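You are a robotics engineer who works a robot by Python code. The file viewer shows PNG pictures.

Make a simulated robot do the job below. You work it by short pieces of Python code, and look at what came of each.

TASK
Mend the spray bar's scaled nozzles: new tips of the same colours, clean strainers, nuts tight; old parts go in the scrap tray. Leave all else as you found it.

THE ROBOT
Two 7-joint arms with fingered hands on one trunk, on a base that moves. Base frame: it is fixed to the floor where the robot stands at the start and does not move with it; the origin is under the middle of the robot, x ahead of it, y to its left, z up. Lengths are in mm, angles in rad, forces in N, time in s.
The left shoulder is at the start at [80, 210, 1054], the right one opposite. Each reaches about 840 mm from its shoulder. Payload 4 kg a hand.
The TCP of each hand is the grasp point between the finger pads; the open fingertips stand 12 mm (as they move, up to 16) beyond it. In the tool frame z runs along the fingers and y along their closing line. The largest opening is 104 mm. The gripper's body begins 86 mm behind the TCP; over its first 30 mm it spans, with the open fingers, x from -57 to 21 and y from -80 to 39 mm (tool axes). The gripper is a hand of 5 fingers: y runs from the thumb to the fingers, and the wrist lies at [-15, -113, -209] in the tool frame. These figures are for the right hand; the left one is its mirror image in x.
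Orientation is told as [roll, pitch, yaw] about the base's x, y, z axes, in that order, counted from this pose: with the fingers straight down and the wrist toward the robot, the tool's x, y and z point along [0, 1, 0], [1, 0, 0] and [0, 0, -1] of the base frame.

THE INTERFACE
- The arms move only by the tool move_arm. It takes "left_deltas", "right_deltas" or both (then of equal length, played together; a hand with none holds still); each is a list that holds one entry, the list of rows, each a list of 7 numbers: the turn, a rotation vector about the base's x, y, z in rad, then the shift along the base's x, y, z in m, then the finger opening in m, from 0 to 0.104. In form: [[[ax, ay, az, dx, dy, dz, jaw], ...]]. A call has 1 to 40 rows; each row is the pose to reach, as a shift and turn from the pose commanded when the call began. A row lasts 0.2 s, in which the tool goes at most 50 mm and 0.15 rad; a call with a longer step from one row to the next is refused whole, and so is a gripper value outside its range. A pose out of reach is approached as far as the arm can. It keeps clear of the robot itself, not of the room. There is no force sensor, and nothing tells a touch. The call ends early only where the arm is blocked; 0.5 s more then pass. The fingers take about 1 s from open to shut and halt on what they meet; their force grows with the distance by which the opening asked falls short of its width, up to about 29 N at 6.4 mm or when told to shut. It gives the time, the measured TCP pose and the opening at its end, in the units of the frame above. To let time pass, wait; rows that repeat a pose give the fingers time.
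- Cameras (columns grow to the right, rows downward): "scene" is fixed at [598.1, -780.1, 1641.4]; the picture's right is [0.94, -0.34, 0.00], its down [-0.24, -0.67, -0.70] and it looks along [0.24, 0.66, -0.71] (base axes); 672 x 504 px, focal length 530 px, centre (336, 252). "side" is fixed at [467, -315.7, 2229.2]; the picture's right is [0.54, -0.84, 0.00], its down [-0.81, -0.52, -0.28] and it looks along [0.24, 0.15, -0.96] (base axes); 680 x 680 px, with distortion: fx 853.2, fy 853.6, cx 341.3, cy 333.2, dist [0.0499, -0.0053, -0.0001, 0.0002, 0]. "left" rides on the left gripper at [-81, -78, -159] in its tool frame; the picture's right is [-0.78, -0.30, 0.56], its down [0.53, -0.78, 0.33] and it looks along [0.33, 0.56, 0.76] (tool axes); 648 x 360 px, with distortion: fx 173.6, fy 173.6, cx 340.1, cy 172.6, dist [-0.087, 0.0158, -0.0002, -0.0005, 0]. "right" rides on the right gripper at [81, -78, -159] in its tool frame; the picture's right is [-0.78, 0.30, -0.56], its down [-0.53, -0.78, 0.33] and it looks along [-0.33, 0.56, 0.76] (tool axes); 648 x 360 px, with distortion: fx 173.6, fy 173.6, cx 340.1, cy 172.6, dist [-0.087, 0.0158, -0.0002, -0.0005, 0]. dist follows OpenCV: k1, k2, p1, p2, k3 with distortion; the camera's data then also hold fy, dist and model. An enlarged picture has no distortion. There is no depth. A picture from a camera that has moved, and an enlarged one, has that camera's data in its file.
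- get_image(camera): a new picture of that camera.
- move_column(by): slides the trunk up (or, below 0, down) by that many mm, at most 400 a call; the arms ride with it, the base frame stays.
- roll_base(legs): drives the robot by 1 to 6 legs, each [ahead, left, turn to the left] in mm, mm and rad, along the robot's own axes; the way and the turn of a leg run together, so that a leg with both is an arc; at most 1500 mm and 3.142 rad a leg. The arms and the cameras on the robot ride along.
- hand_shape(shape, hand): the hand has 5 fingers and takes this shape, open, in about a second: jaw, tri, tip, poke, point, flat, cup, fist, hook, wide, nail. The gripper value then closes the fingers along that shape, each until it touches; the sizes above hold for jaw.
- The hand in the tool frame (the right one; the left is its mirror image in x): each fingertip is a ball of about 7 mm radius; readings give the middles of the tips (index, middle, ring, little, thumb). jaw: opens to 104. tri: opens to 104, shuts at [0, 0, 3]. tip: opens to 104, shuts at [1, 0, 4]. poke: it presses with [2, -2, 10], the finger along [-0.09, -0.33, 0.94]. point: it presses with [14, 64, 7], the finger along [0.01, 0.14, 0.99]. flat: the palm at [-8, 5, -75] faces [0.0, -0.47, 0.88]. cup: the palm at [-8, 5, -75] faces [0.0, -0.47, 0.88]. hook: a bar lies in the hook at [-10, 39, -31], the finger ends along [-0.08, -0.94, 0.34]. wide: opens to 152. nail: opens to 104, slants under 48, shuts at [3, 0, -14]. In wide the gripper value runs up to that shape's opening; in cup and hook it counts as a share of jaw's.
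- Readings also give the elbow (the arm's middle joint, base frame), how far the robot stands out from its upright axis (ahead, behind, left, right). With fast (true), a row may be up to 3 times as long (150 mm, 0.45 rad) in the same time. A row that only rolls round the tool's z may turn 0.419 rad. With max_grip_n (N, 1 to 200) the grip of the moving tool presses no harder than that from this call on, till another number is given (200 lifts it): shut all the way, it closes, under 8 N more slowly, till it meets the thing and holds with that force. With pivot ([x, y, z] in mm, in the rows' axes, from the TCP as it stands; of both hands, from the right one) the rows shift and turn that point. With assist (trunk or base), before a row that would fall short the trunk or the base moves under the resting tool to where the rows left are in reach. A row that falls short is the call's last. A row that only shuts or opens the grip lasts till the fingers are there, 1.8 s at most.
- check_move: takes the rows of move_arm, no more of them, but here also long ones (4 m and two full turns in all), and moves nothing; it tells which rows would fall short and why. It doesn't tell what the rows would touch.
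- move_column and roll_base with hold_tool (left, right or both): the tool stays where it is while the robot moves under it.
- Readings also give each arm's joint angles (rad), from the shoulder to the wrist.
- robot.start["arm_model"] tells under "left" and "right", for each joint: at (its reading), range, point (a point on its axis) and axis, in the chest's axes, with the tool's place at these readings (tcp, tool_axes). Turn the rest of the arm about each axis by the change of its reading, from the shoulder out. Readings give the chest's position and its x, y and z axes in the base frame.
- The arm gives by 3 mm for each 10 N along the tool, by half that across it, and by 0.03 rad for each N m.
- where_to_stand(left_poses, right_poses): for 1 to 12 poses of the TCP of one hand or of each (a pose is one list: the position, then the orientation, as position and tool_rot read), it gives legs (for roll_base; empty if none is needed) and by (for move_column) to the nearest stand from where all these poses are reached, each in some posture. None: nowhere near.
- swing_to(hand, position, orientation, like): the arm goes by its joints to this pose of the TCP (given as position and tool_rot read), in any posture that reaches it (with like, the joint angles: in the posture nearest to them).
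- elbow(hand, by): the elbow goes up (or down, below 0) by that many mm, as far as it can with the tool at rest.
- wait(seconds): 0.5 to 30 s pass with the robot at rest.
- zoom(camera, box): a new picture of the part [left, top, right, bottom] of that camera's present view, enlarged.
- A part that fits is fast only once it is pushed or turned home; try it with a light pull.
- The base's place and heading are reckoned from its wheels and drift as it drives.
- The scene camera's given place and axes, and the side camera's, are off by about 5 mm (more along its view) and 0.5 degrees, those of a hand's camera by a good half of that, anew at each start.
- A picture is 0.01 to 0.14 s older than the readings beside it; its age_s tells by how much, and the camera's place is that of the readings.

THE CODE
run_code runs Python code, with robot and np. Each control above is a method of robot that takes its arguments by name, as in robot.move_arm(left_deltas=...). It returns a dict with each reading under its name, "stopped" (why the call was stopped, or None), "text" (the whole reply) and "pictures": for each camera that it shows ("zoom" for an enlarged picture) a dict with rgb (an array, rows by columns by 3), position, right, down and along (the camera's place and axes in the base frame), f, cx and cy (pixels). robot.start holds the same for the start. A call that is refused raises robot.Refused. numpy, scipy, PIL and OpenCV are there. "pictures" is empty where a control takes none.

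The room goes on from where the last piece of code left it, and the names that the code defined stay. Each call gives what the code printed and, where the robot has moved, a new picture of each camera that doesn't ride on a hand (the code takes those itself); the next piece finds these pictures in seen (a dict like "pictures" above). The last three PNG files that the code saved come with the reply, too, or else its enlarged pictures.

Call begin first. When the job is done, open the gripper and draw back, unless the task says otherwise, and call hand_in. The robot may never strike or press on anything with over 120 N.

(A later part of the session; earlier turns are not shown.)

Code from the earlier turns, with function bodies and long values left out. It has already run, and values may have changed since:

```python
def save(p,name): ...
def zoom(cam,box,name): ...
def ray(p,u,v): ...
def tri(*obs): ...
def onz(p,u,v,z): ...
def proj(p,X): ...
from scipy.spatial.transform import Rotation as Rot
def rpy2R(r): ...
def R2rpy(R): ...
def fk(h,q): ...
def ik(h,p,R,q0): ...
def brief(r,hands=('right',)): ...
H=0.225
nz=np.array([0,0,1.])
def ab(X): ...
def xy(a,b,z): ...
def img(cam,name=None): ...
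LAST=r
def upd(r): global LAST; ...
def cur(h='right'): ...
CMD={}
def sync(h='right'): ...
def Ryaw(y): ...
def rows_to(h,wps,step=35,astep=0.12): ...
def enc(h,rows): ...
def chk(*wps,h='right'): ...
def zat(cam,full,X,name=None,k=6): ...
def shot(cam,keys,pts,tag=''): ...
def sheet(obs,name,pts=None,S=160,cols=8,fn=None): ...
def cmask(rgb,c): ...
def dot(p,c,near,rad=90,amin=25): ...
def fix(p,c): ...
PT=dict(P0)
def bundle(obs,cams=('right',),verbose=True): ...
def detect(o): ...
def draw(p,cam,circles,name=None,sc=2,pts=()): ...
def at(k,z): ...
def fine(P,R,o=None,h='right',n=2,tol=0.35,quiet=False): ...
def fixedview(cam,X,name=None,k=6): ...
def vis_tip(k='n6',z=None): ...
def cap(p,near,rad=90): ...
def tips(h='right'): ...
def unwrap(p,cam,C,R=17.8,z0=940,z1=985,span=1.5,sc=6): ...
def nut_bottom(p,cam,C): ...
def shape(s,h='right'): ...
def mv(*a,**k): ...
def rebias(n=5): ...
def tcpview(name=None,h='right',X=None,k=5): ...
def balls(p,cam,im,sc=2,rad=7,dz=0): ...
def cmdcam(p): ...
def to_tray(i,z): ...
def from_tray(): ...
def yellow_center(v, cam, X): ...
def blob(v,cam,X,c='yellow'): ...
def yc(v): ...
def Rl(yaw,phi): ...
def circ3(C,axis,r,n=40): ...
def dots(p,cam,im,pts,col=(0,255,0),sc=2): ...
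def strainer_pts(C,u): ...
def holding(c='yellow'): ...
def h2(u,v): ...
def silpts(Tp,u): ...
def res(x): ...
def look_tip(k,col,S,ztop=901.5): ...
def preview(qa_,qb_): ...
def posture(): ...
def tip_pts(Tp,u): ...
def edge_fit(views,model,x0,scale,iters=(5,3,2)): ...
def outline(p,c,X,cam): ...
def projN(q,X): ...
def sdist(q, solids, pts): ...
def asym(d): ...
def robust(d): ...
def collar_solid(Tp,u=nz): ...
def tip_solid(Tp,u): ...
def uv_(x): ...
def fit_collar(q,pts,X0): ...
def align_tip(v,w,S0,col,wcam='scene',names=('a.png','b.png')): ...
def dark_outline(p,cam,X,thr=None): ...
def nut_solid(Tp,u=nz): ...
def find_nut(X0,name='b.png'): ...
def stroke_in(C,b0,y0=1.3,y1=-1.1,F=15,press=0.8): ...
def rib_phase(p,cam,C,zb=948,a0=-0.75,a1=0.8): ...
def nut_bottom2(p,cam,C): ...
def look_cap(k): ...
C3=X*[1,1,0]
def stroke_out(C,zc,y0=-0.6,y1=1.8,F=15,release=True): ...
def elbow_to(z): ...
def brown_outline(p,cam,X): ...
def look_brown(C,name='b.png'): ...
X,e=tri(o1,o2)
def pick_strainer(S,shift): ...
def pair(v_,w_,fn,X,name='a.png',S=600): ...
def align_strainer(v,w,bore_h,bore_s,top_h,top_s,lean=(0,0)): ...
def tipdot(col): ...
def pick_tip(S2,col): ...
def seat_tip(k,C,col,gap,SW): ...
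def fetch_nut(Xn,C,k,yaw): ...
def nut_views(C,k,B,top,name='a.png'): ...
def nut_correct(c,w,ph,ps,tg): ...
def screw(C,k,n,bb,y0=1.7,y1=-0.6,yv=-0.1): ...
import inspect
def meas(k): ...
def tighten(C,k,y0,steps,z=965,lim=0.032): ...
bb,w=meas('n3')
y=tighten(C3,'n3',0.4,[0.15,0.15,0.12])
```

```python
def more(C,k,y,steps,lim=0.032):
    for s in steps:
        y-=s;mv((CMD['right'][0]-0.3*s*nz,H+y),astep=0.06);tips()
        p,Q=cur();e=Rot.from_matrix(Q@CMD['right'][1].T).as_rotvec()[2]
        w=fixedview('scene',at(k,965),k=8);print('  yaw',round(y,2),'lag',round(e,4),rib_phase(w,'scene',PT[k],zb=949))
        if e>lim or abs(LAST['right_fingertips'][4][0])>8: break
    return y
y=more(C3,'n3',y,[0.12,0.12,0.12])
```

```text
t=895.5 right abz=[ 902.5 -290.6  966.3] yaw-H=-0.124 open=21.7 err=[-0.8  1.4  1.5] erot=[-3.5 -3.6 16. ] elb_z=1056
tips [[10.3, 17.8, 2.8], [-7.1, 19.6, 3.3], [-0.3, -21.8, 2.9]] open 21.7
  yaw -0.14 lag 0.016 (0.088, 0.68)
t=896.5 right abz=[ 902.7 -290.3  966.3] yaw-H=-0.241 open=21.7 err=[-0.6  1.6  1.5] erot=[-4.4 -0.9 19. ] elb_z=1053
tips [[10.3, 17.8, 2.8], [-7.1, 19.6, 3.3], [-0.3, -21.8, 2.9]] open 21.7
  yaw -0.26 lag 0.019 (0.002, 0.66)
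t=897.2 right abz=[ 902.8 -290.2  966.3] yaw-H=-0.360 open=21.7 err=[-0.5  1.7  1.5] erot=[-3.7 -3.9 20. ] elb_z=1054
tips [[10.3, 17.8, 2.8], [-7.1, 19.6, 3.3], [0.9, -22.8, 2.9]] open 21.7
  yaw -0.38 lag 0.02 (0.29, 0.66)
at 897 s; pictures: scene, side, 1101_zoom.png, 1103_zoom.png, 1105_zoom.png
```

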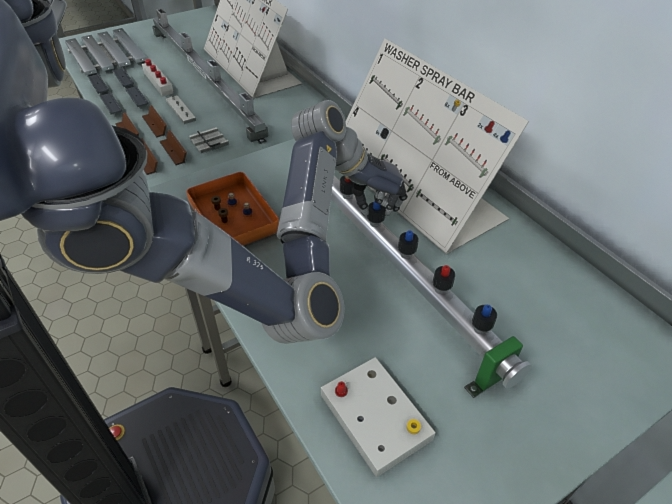

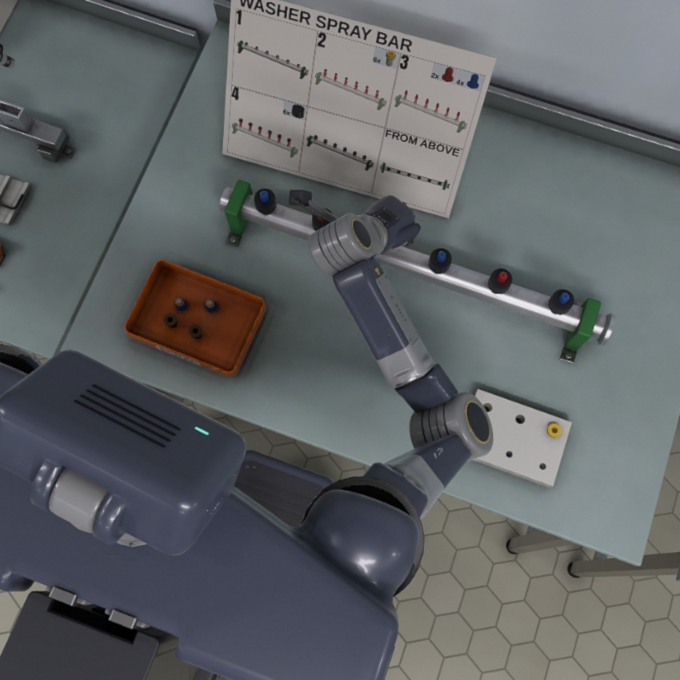

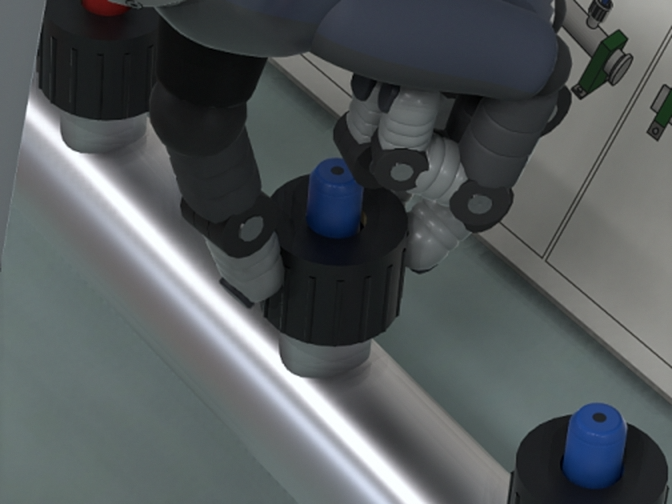

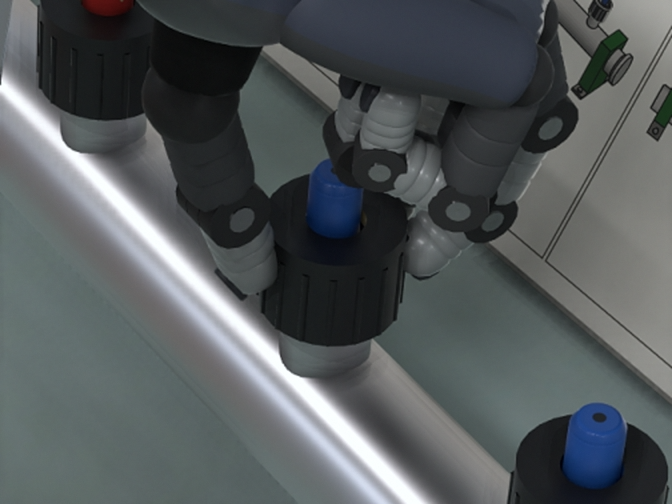

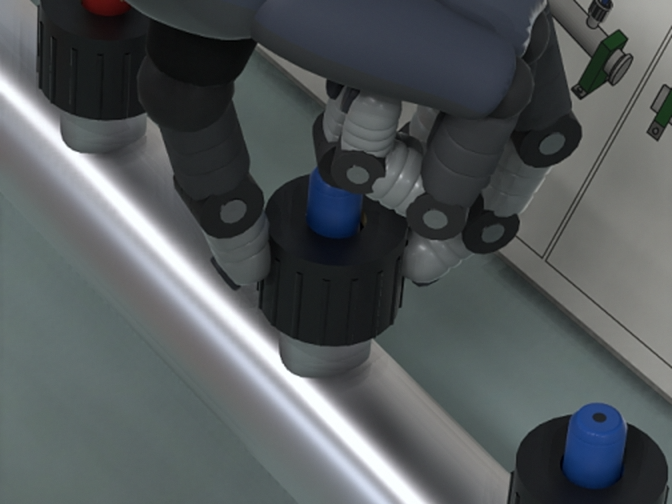

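```python
y=more(C3,'n3',y,[0.1])
mv((None,None,58),quiet=True);mv((C3+965*nz,H-0.1),quiet=True)
bb,w=meas('n3');bb,w=meas('n3')
```

```text
t=897.9 right abz=[ 903.9 -290.6  966.4] yaw-H=-0.457 open=21.8 err=[0.5 1.4 1.7] erot=[-0.4  1.3 23. ] elb_z=1058
tips [[10.3, 17.8, 2.8], [-7.1, 19.6, 3.3], [0.9, -22.8, 2.9]] open 21.8
  yaw -0.48 lag 0.023 (0.221, 0.66)
bottom 948.799 (0.234, 0.65)
bottom 948.799 (0.235, 0.65)
at 901 s; pictures: scene, side, 1108_zoom.png, 1111_zoom.png, 1112_zoom.png
```

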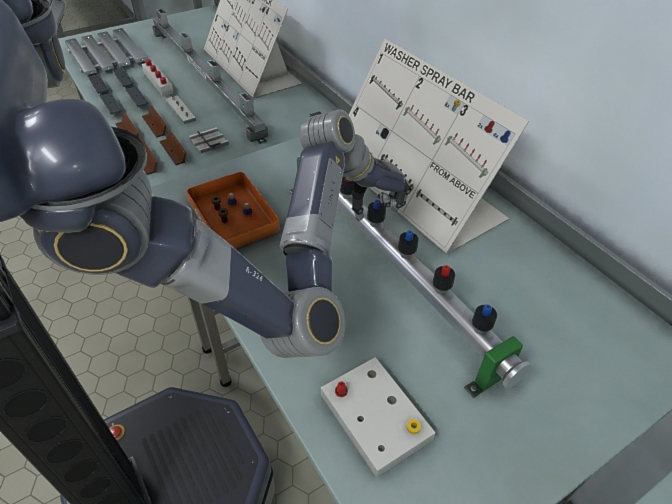

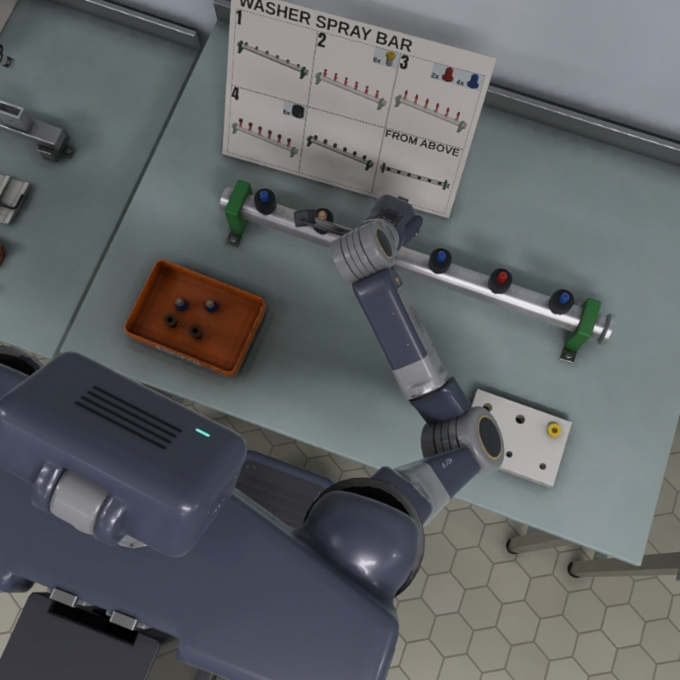

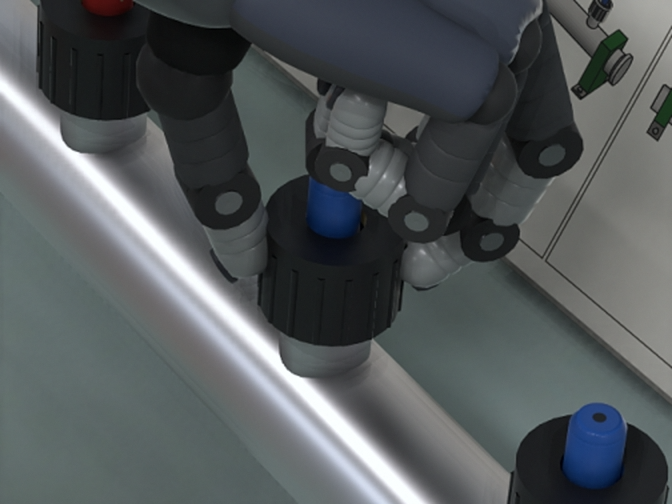

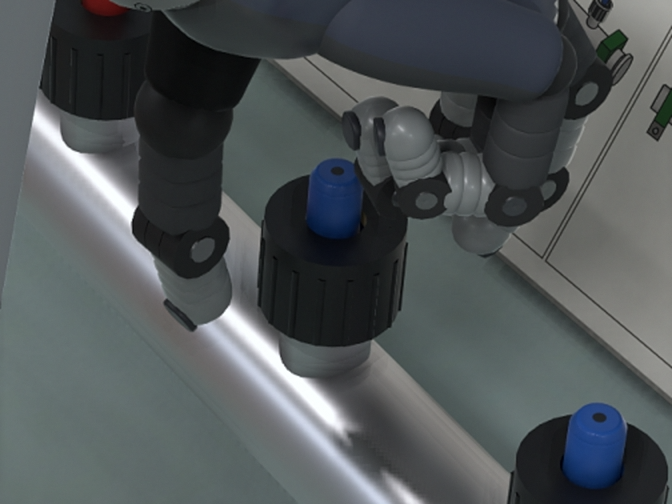

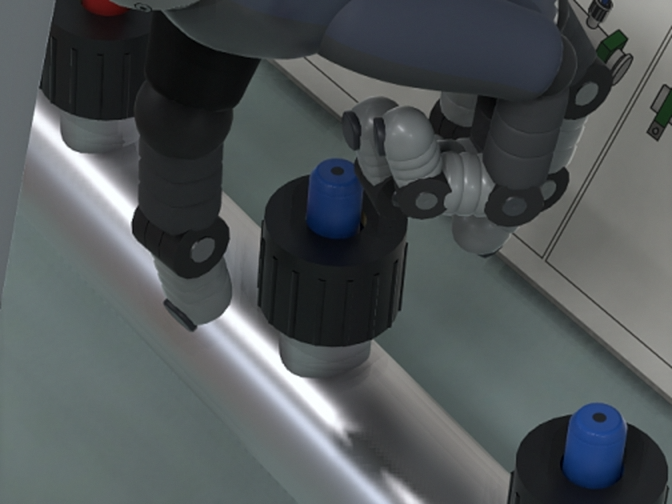

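```python
mv((C3+1015*nz,None),step=12,quiet=True)
C2=PT['n2']*[1,1,0]+(C3-PT['n3']*[1,1,0]);print(ab(C2))
mv((C2+1015*nz,None,60),step=20);posture()
for yy in (-0.6,1.8): print(yy); chk((C2+966*nz,H+yy))
obs=[]
for yy in (-0.3,0.6,1.5):
    mv((C2+1005*nz,H+yy),astep=0.3,quiet=True);X,o=look_cap('n2');obs.append(o);posture()
X,e=tri(*obs);print(ab(X),e)
```

```text
[ 904.  -191.8    0. ]
t=903.8 right abz=[ 904.3 -190.1 1016.4] yaw-H=-0.105 open=60.0 err=[0.3 1.7 1.4] erot=[-5.5  5.6 -5. ] elb_z=1099
[0.026, 0.986, -0.981, 1.438, 0.257, -1.674, 1.03] elbow [ 673.4 -439.5 1098.6] chest z 1273.7
-0.6
every row is in reach
right fingertips at the last pose, as now bent (base frame): [[962.0, 9.0, 963.0], [955.0, -6.0, 963.0], [908.0, -6.0, 1022.0], [903.0, -17.0, 1029.0], [888.0, 28.0, 964.0]]
1.8
every row is in reach
right fingertips at the last pose, as now bent (base frame): [[900.0, 44.0, 963.0], [915.0, 51.0, 963.0], [949.0, 19.0, 1022.0], [961.0, 24.0, 1029.0], [941.0, -20.0, 964.0]]
Traceback (most recent call last):
  File "code120", line 7, in <module>
    mv((C2+1005*nz,H+yy),astep=0.3,quiet=True);X,o=look_cap('n2');obs.append(o);posture()
    ~~^^^^^^^^^^^^^^^^^^^^^^^^^^^^^^^^^^^^^^^^
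  File "code38", line 5, in mv
    r=_mv(*a,**k)
  File "code14", line 6, in mv
    r=upd(robot.move_arm(**{h+'_deltas':enc(h,ch)},**kw))
          ~~~~~~~~~~~~~~^^^^^^^^^^^^^^^^^^^^^^^^^^^^^^^^
Refused: row 1 steps farther than a row can; nothing moved
at 904 s; pictures: scene, side
```

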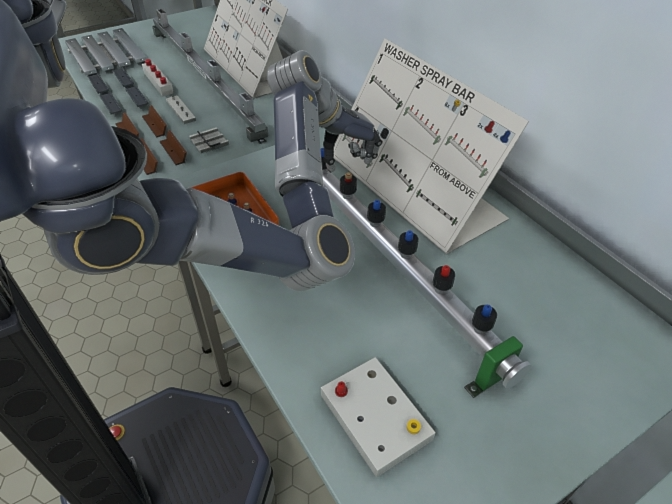

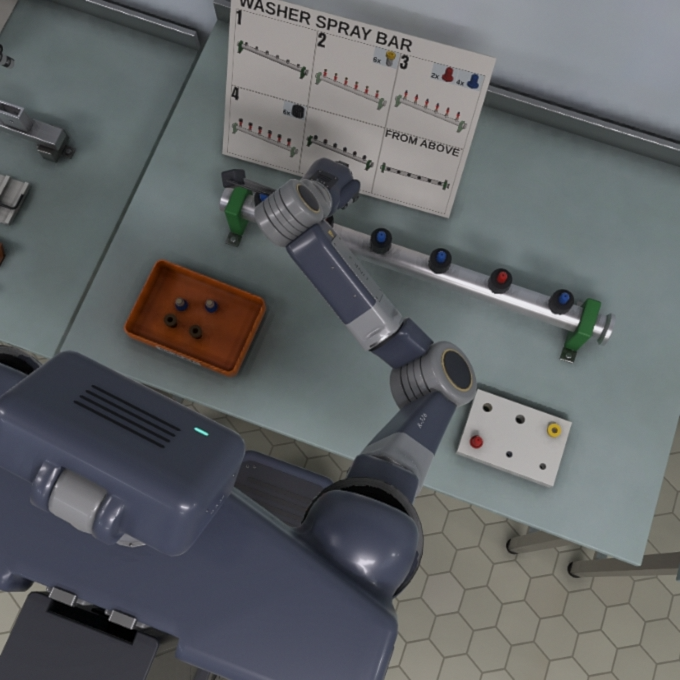

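```python
mv((C2+1005*nz,None),step=10,quiet=True)
obs=[]
for yy in (-0.3,0.6,1.5):
    mv((None,H+yy),astep=0.3,quiet=True);X,o=look_cap('n2');obs.append(o);posture()
X,e=tri(*obs);print(ab(X),e)
```

```text
cap at [ 903.2 -191.6  990.2]
[-0.037, 0.991, -0.979, 1.374, 0.192, -1.747, 1.213] elbow [ 676.9 -426.2 1100. ] chest z 1273.8
cap at [ 901.7 -192.2  990.2]
[0.239, 0.96, -1.007, 1.47, 0.66, -1.33, 0.284] elbow [ 655.3 -493.6 1091. ] chest z 1271.6
cap at [ 902.1 -192.8  990.2]
[0.195, 1.101, -0.929, 1.075, 1.319, -1.4, -0.86] elbow [ 681.8 -488.3 1127.9] chest z 1273.1
[ 903.1 -192.3  988.6] [np.float64(0.5647842026108834), np.float64(0.37518737723511), np.float64(0.26721562407420146)]
at 908 s; pictures: scene, side, 1123_zoom.png, 1126_zoom.png, 1129_zoom.png
```

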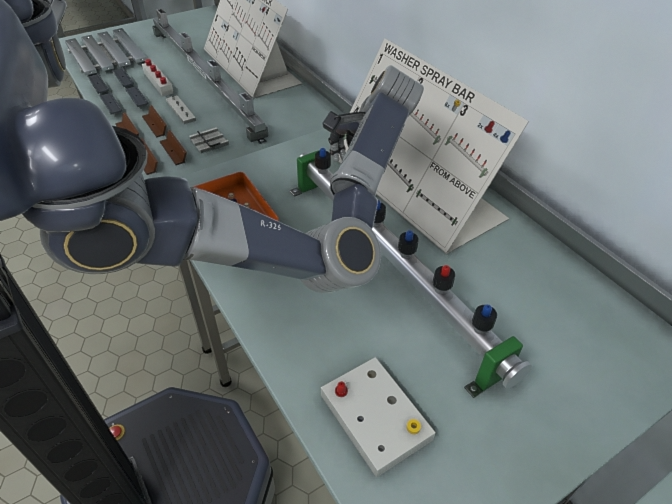

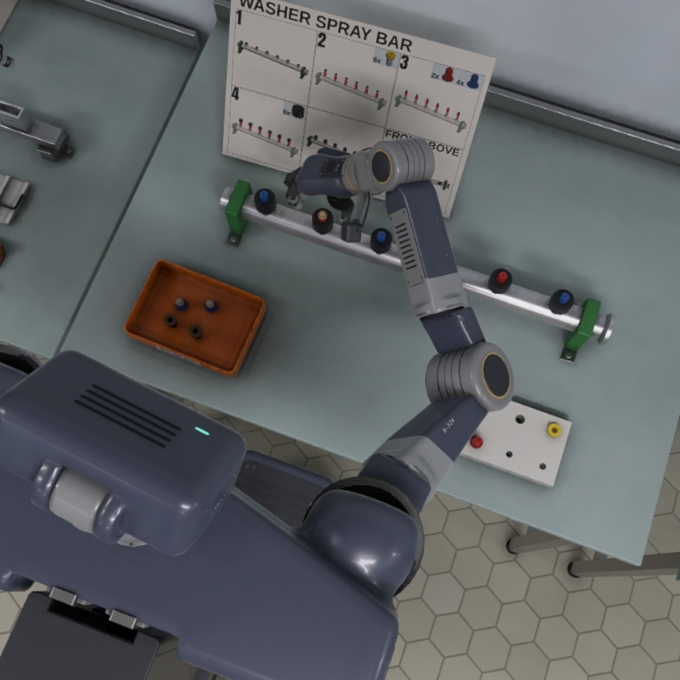

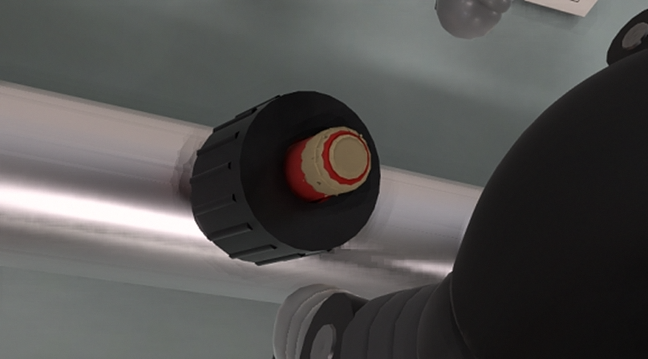

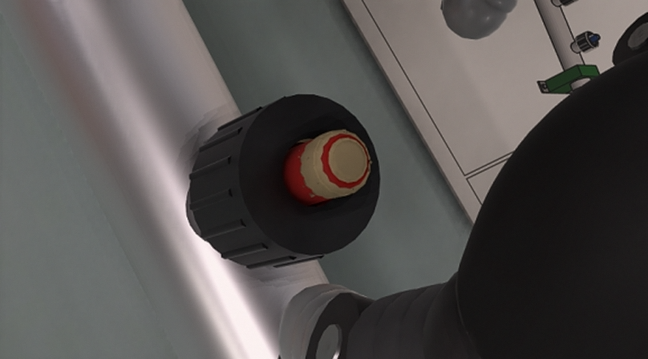

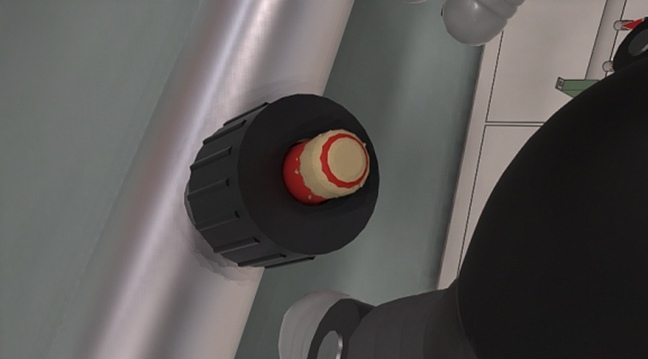

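```python
C2=xy(903.0,-192.2,0)
print([j['range'] for j in robot.start['arm_model']['right']['joints']] if 'joints' in robot.start['arm_model']['right'] else robot.start['arm_model']['right'])
mv((None,H-0.1),astep=0.3,quiet=True)
mv((C2+965*nz,None,58),step=10);posture()
elbow_to(1060)
b2o,w=meas('n2')
```

```text
{'at': [1.01229, 1.5893, -0.52412, 1.53624, 1.20916, -2.01376, 0.27943], 'range': [[-1.8675, 1.8675], [-1.15192, 2.16421], [-2.56563, 2.56563], [0.03491, 2.56563], [-2.86234, 2.86234], [-2.00713, 2.00713], [-3.00197, 3.00197]], 'point': [[76.8, -209.2, 70.5], [77.0, -209.2, 0.5], [124.7, -285.5, 2.3], [227.6, -469.2, -10.7], [258.7, -428.0, 72.7], [346.8, -377.0, 249.6], [389.2, -377.1, 193.9]], 'axis': [[0.0029, -0.0008, -1.0], [-0.8481, -0.5298, -0.002], [0.5297, -0.8479, 0.0207], [-0.7406, -0.4505, 0.4985], [0.4314, 0.25, 0.8668], [0.2198, -0.961, 0.1677], [0.6056, -0.0004, -0.7957]], 'slides': [False, False, False, False, False, False, False], 'tcp': [461.2, -362.1, 40.9], 'tool_axes': [[-0.0004, 1.0, -0.0007], [1.0, 0.0004, 0.0048], [0.0048, -0.0007, -1.0]]}
t=910.6 right abz=[ 903.  -191.3  966.3] yaw-H=-0.102 open=58.4 err=[-0.   0.9  1.3] erot=[ 1.1  0.9 -2. ] elb_z=1081
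[0.066, 0.908, -1.07, 1.407, 0.216, -1.552, 1.079] elbow [ 657.6 -453.6 1080.9] chest z 1272.6
[0.066, 0.908, -1.07, 1.407, 0.216, -1.552, 1.079] elbow [ 657.6 -453.6 1080.9] chest z 1272.6
bottom 948.869 (0.327, 0.65)
at 911 s; pictures: scene, side, 1133_zoom.png
```

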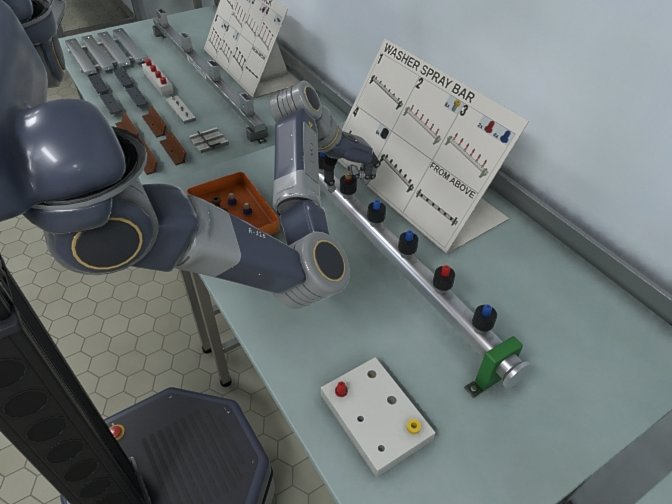

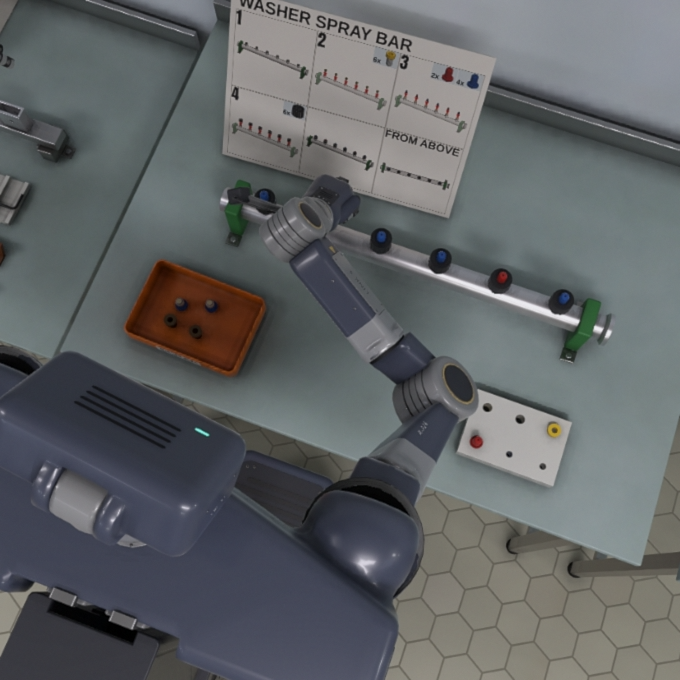

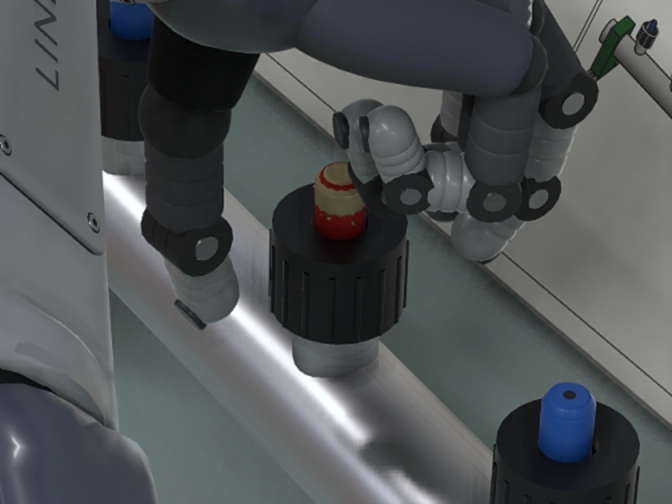

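```python
mv((None,H-0.4),astep=0.3,quiet=True)
mv((None,None,0),max_grip_n=200,quiet=True);tips()
y=-0.4
for s in (0.12,0.12,0.15,0.2,0.25):
    y+=s;mv((C2+(965+0.3*(y+0.4))*nz,H+y),astep=0.08);tips()
    w=fixedview('scene',at('n2',965),k=8);print('  yaw',round(y,2),rib_phase(w,'scene',PT['n2'],zb=949))
    if abs(LAST['right_fingertips'][4][0])>8: break
```

```text
tips [[9.0, 20.3, 4.2], [-9.4, 18.8, 3.0], [1.3, -21.3, 3.0]] open 23.1
t=914.5 right abz=[ 902.2 -193.4  965.3] yaw-H=-0.291 open=22.3 err=[-0.8 -1.2  0.3] erot=[ -1.    0.3 -11. ] elb_z=1085
tips [[9.7, 20.9, 3.8], [-9.9, 18.1, 4.1], [3.2, -21.3, 3.4]] open 22.3
  yaw -0.28 (0.337, 0.63)
t=915.2 right abz=[ 902.6 -193.9  965.3] yaw-H=-0.176 open=21.9 err=[-0.4 -1.7  0.2] erot=[ -9.9   1.7 -16. ] elb_z=1084
tips [[9.7, 20.9, 3.8], [-9.9, 18.1, 4.1], [4.1, -20.8, 2.7]] open 21.9
  yaw -0.16 (0.381, 0.64)
t=916.0 right abz=[ 902.9 -192.9  964.9] yaw-H=-0.018 open=22.0 err=[-0.1 -0.7 -0.2] erot=[-6.1 -3.9 -8. ] elb_z=1079
tips [[10.0, 20.6, 4.1], [-9.2, 18.9, 5.1], [0.4, -21.3, 3.3]] open 22.0
  yaw -0.01 (0.304, 0.58)
t=917.0 right abz=[ 901.4 -191.   966. ] yaw-H=0.191 open=22.0 err=[-1.6  1.2  0.8] erot=[ 1.4 -1.8  1. ] elb_z=1074
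tips [[11.1, 19.9, 4.6], [-8.1, 20.7, 4.0], [-3.8, -20.3, 2.1]] open 22.0
  yaw 0.19 (0.256, 0.42)
t=918.1 right abz=[ 902.7 -193.5  964.8] yaw-H=0.440 open=22.0 err=[-0.3 -1.3 -0.5] erot=[-2.8 -5.7 -0. ] elb_z=1082
tips [[10.2, 19.1, 4.2], [-8.1, 20.7, 4.0], [-2.2, -20.8, 3.0]] open 22.0
  yaw 0.44 (0.01, 0.39)
at 918 s; pictures: scene, side, 1142_zoom.png, 1144_zoom.png, 1146_zoom.png
```

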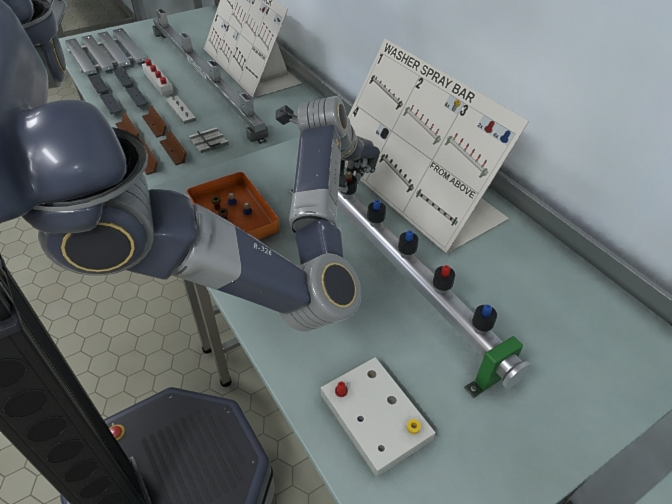

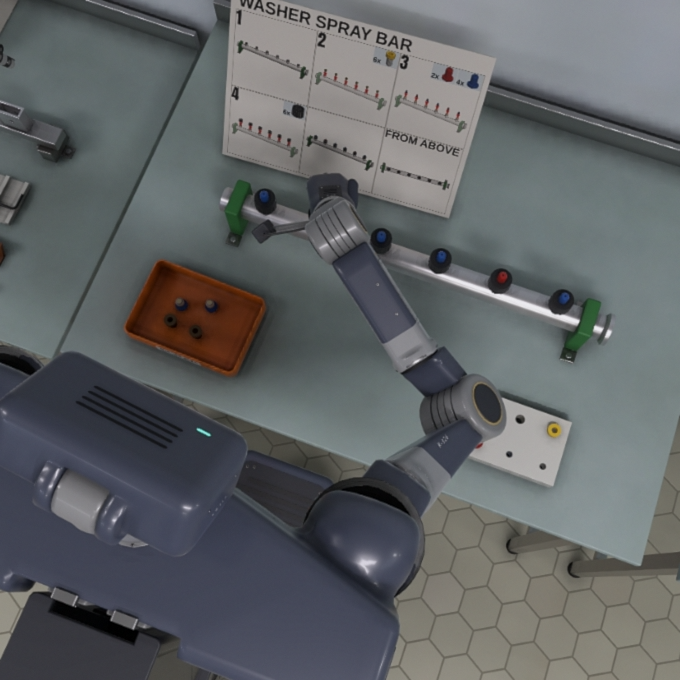

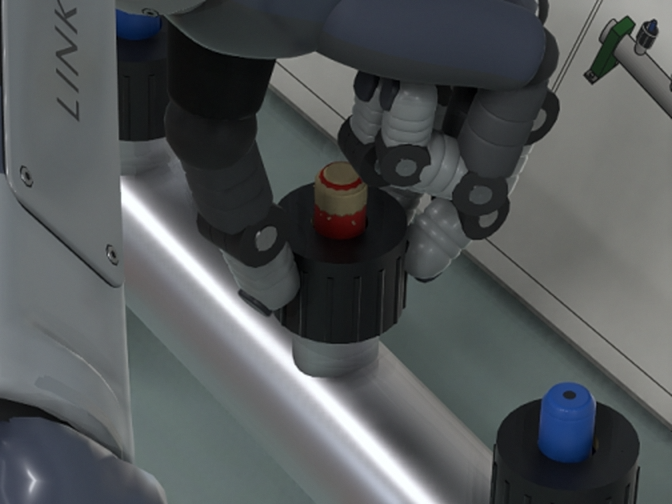

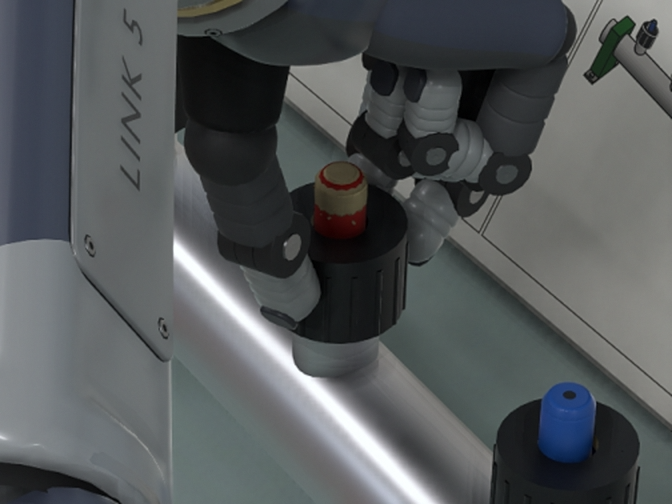

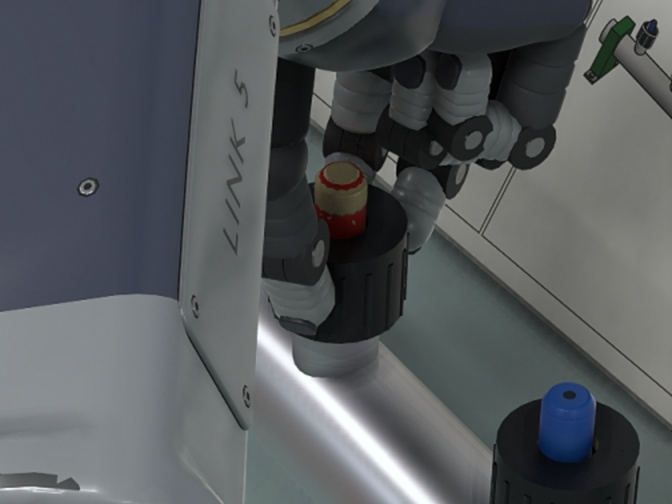

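```python
mv((C2+965.8*nz,H+1.8),astep=0.14);tips();mv((None,None,58),quiet=True)
mv((None,H-0.1),astep=0.3,quiet=True);bb,w=meas('n2');posture()
zc=965.8
for i in range(3):
    stroke_out(C2,zc,y0=-0.5,y1=1.8);zc+=0.735
    mv((None,H-0.1),astep=0.3,quiet=True);bb,w=meas('n2');posture()
```

```text
t=920.5 right abz=[ 904.5 -191.   967. ] yaw-H=1.801 open=21.8 err=[1.5 1.2 1.2] erot=[ 2.3 -5.6  1. ] elb_z=1142
tips [[10.2, 19.1, 4.2], [-8.2, 18.6, 3.4], [0.5, -21.9, 2.9]] open 21.8
bottom 949.549 (0.189, 0.62)
[0.075, 0.918, -1.091, 1.41, 0.227, -1.552, 1.089] elbow [ 658.2 -454.3 1083.7] chest z 1272.4
t=930.6 right abz=[ 904.4 -189.6  968.1] yaw-H=1.804 open=25.2 err=[1.4 2.6 1.4] erot=[1.9 0.5 4. ] elb_z=1145
tips [[8.3, 20.3, 4.0], [-9.6, 18.6, 2.8], [1.8, -22.5, 3.3]] open 25.2
bottom 950.287 (0.164, 0.6)
[0.091, 0.942, -1.133, 1.414, 0.258, -1.546, 1.117] elbow [ 662.3 -459.  1091.7] chest z 1273.5
t=941.0 right abz=[ 905.1 -191.9  967.9] yaw-H=1.803 open=27.3 err=[2.1 0.3 0.4] erot=[ 6.5 -1.5  3. ] elb_z=1147
tips [[8.5, 21.0, 4.7], [-9.0, 19.1, 3.2], [-0.3, -22.5, 2.9]] open 27.3
bottom 950.999 (0.126, 0.58)
[0.11, 0.974, -1.176, 1.415, 0.304, -1.534, 1.147] elbow [ 668.9 -464.5 1099.4] chest z 1272.8
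t=951.3 right abz=[ 903.5 -192.3  967.9] yaw-H=1.804 open=28.3 err=[ 0.5 -0.1 -0.3] erot=[3.4 2.9 4. ] elb_z=1145
tips [[8.8, 21.1, 3.8], [-9.9, 19.6, 4.8], [-0.6, -21.6, 3.9]] open 28.3
bottom 951.747 (0.066, 0.52)
[0.119, 1.002, -1.211, 1.417, 0.333, -1.532, 1.171] elbow [ 672.8 -468.  1106. ] chest z 1273.7
at 954 s; pictures: scene, side, 1157_zoom.png, 1163_zoom.png, 1169_zoom.png
```

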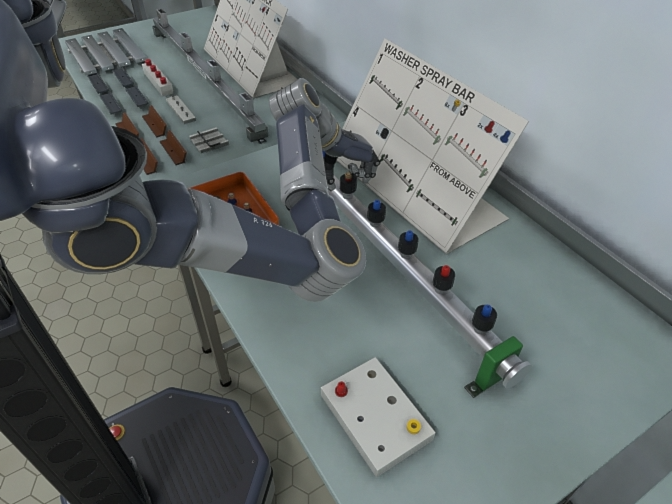

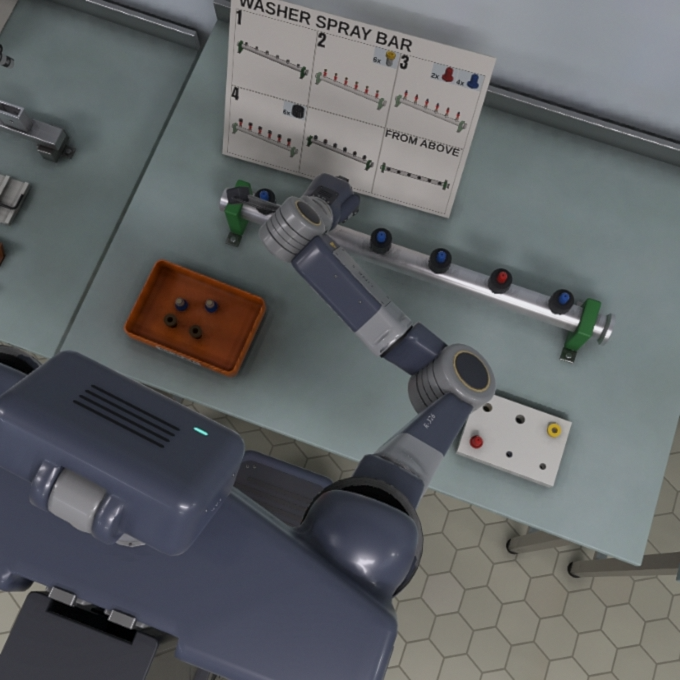

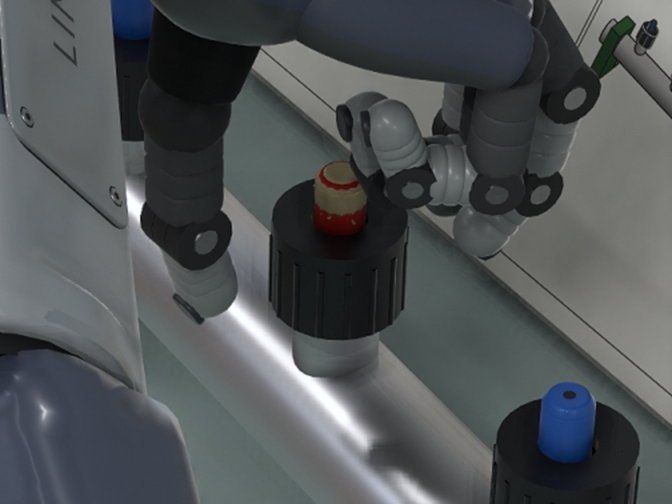

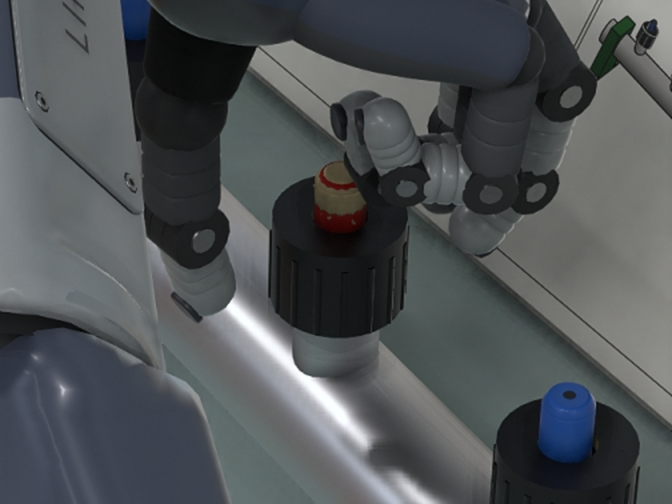

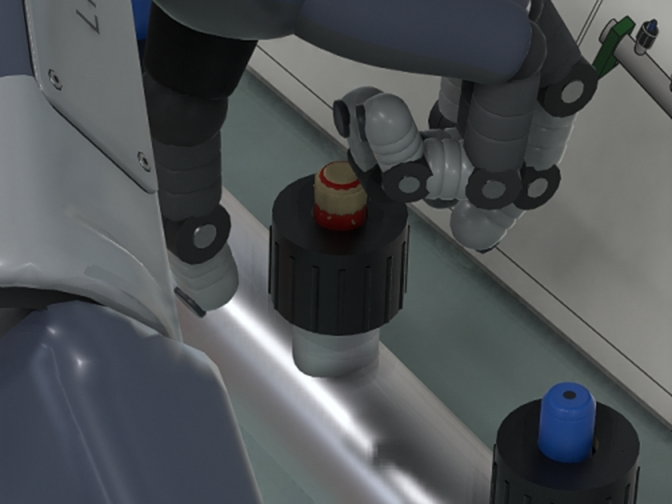

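```python
for i in range(4):
    stroke_out(C2,zc,y0=-0.5,y1=1.8);zc+=0.735
    mv((None,H-0.1),astep=0.3,quiet=True);bb,w=meas('n2');posture()
print(zc)
```

```text
t=960.9 right abz=[ 903.2 -191.7  969.4] yaw-H=1.803 open=26.3 err=[0.2 0.5 0.5] erot=[1.7 1.4 3. ] elb_z=1153
tips [[8.9, 19.7, 3.5], [-8.9, 19.8, 4.3], [1.4, -22.7, 3.0]] open 26.3
bottom 952.448 (0.327, 0.61)
[0.126, 1.018, -1.241, 1.415, 0.349, -1.522, 1.192] elbow [ 676.7 -467.6 1110.8] chest z 1273.7
t=970.9 right abz=[ 903.2 -192.2  969.9] yaw-H=1.804 open=27.9 err=[ 0.2 -0.   0.2] erot=[1.5 2.4 4. ] elb_z=1155
tips [[9.5, 18.8, 3.2], [-8.5, 19.9, 2.9], [1.0, -21.7, 2.5]] open 27.9
bottom 953.195 (0.235, 0.63)
[0.138, 1.051, -1.279, 1.417, 0.394, -1.517, 1.218] elbow [ 680.6 -474.7 1118.8] chest z 1272.8
t=980.9 right abz=[ 903.  -193.1  970. ] yaw-H=1.802 open=26.7 err=[-0.  -0.9 -0.4] erot=[2.7 1.7 2. ] elb_z=1159
tips [[8.8, 19.4, 4.2], [-9.8, 19.5, 4.9], [0.0, -22.0, 3.2]] open 26.7
bottom 953.89 (0.189, 0.58)
[0.147, 1.087, -1.326, 1.415, 0.436, -1.503, 1.25] elbow [ 684.2 -479.1 1130.3] chest z 1273.6
t=990.9 right abz=[ 902.8 -192.4  972.1] yaw-H=1.802 open=25.3 err=[-0.2 -0.2  1. ] erot=[-3.1  0.3  2. ] elb_z=1162
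tips [[8.3, 18.5, 4.5], [-8.9, 20.3, 3.8], [1.7, -22.3, 3.1]] open 25.3
bottom 954.655 (0.115, 0.12)
[0.154, 1.119, -1.36, 1.419, 0.468, -1.496, 1.271] elbow [ 691.2 -478.2 1136.9] chest z 1273.3
970.945
at 995 s; pictures: scene, side, 1182_zoom.png, 1188_zoom.png, 1194_zoom.png
```

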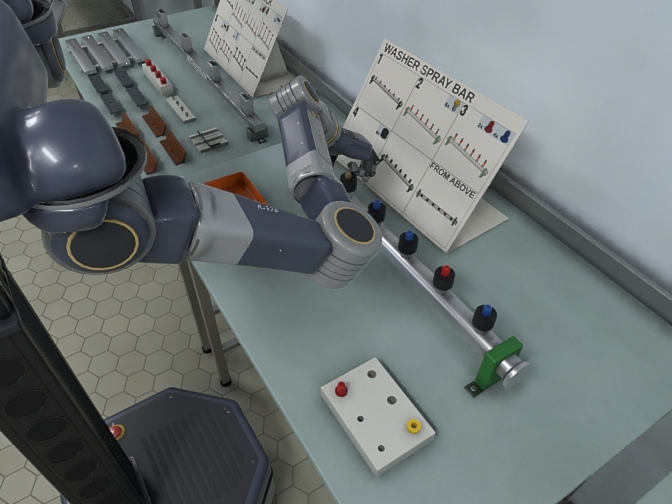

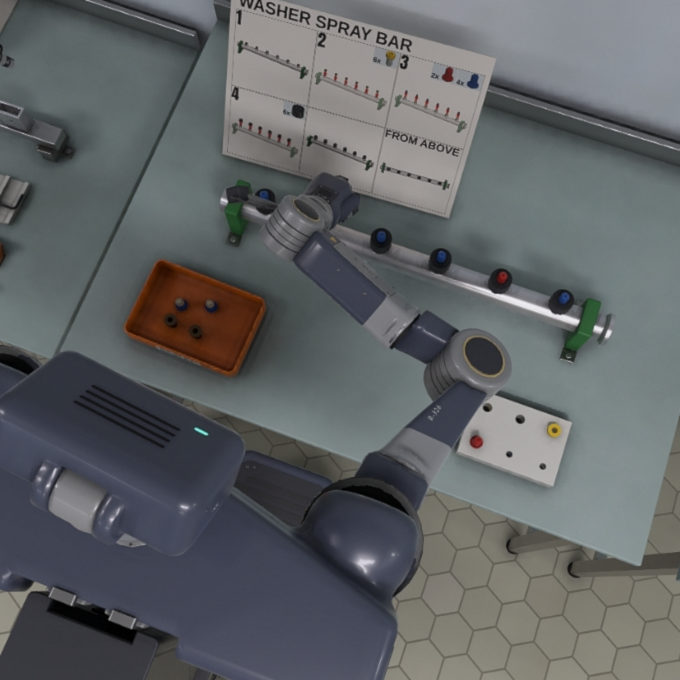

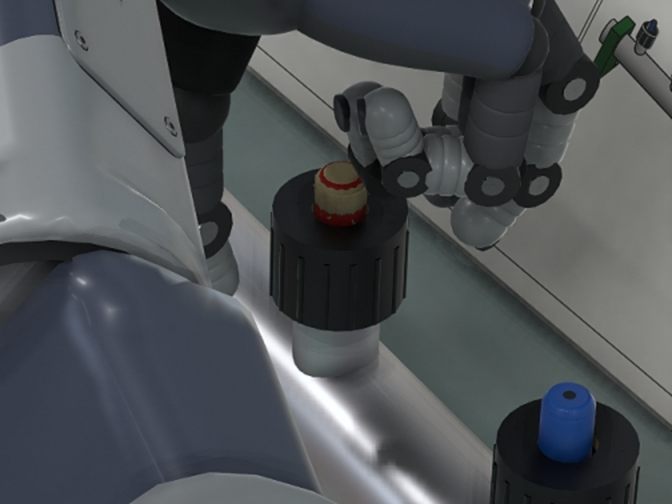

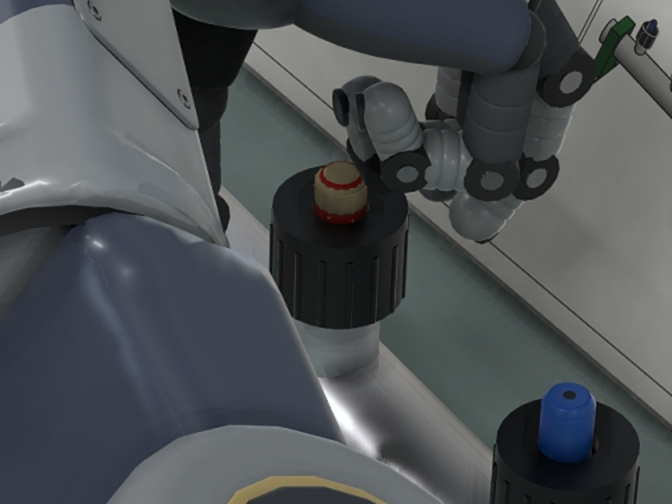

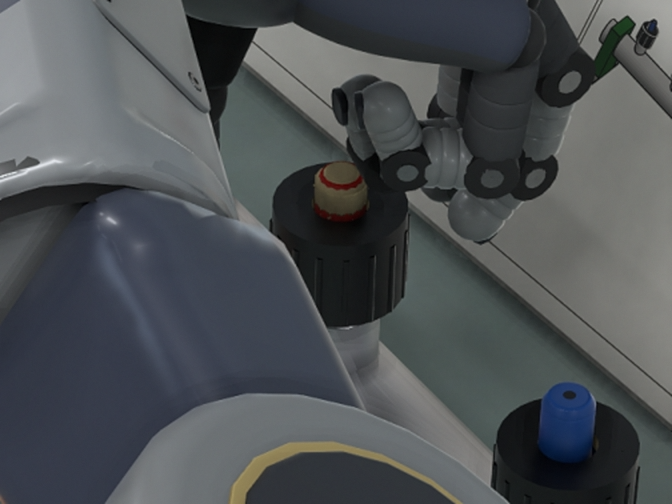

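```python
stroke_out(C2,zc,y0=-0.5,y1=0.6,F=10,release=False)
v0=tcpview('a.png',k=5)
mv((CMD['right'][0]+4*nz,None),step=1.5);tips()
v1=tcpview('b.png',k=5)
```

```text
t=999.3 right abz=[ 903.  -191.4  972.9] yaw-H=0.599 open=27.0 err=[-0.   0.8  1.4] erot=[ 2.  -1.1 -1. ] elb_z=1147
tips [[8.7, 20.1, 3.4], [-10.0, 19.1, 4.4], [0.3, -23.9, 3.6]] open 27.0
t=1000.4 right abz=[ 903.5 -192.5  976.1] yaw-H=0.599 open=28.2 err=[ 0.5 -0.3  0.6] erot=[ 2.  -1.1 -1. ] elb_z=1150
tips [[8.7, 20.1, 3.4], [-8.1, 18.0, 4.3], [1.9, -24.0, 3.9]] open 28.2
at 1000 s; pictures: scene, side, a.png, b.png
```

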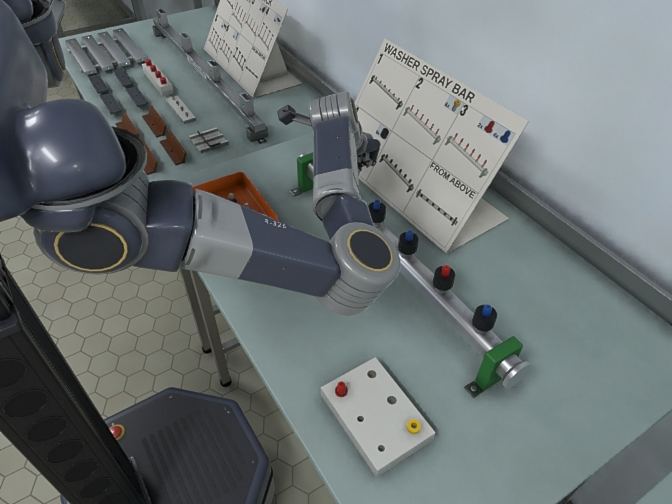

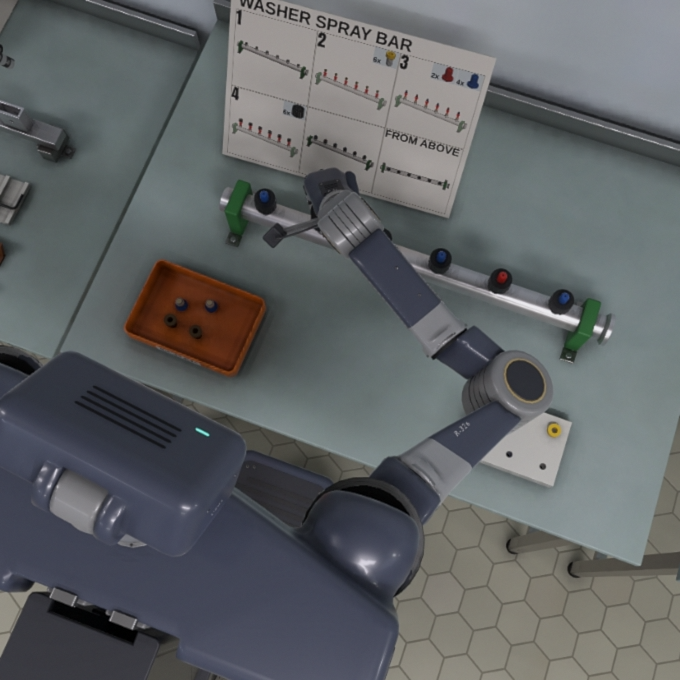

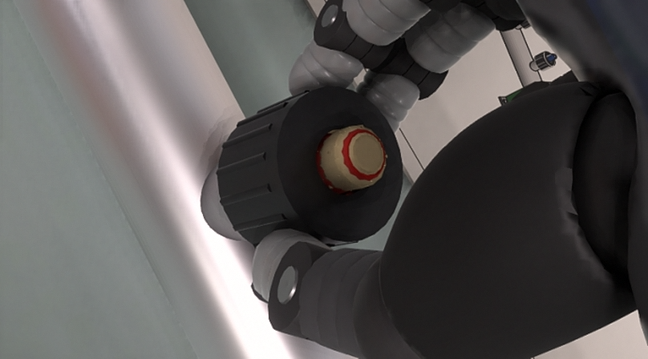

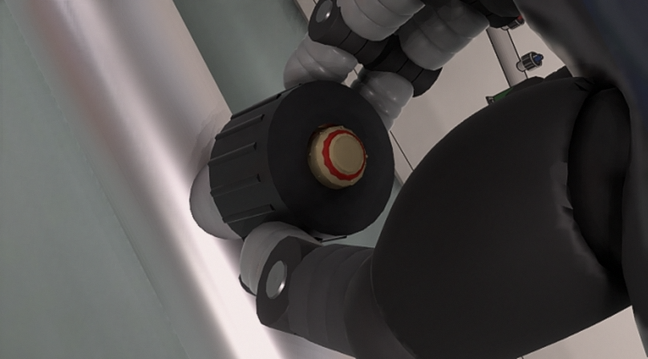

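```python
mv((C2+990*nz,None),step=3,quiet=True);mv((C2+1030*nz,None),step=6);tips()
v=tcpview('a.png',X=at('n2',995),k=4)
elbow_to(1200)
```

```text
t=1003.3 right abz=[ 903.6 -192.7 1029.9] yaw-H=0.599 open=27.9 err=[ 0.6 -0.5 -0.1] erot=[ 2.5 -1.9 -1. ] elb_z=1174
tips [[9.6, 18.7, 3.6], [-7.9, 18.9, 3.9], [0.7, -23.0, 2.8]] open 27.9
[0.367, 1.337, -1.429, 1.484, 1.004, -1.119, 0.541] elbow [ 694.8 -543.6 1199. ] chest z 1272.9
at 1004 s; pictures: scene, side, a.png
```

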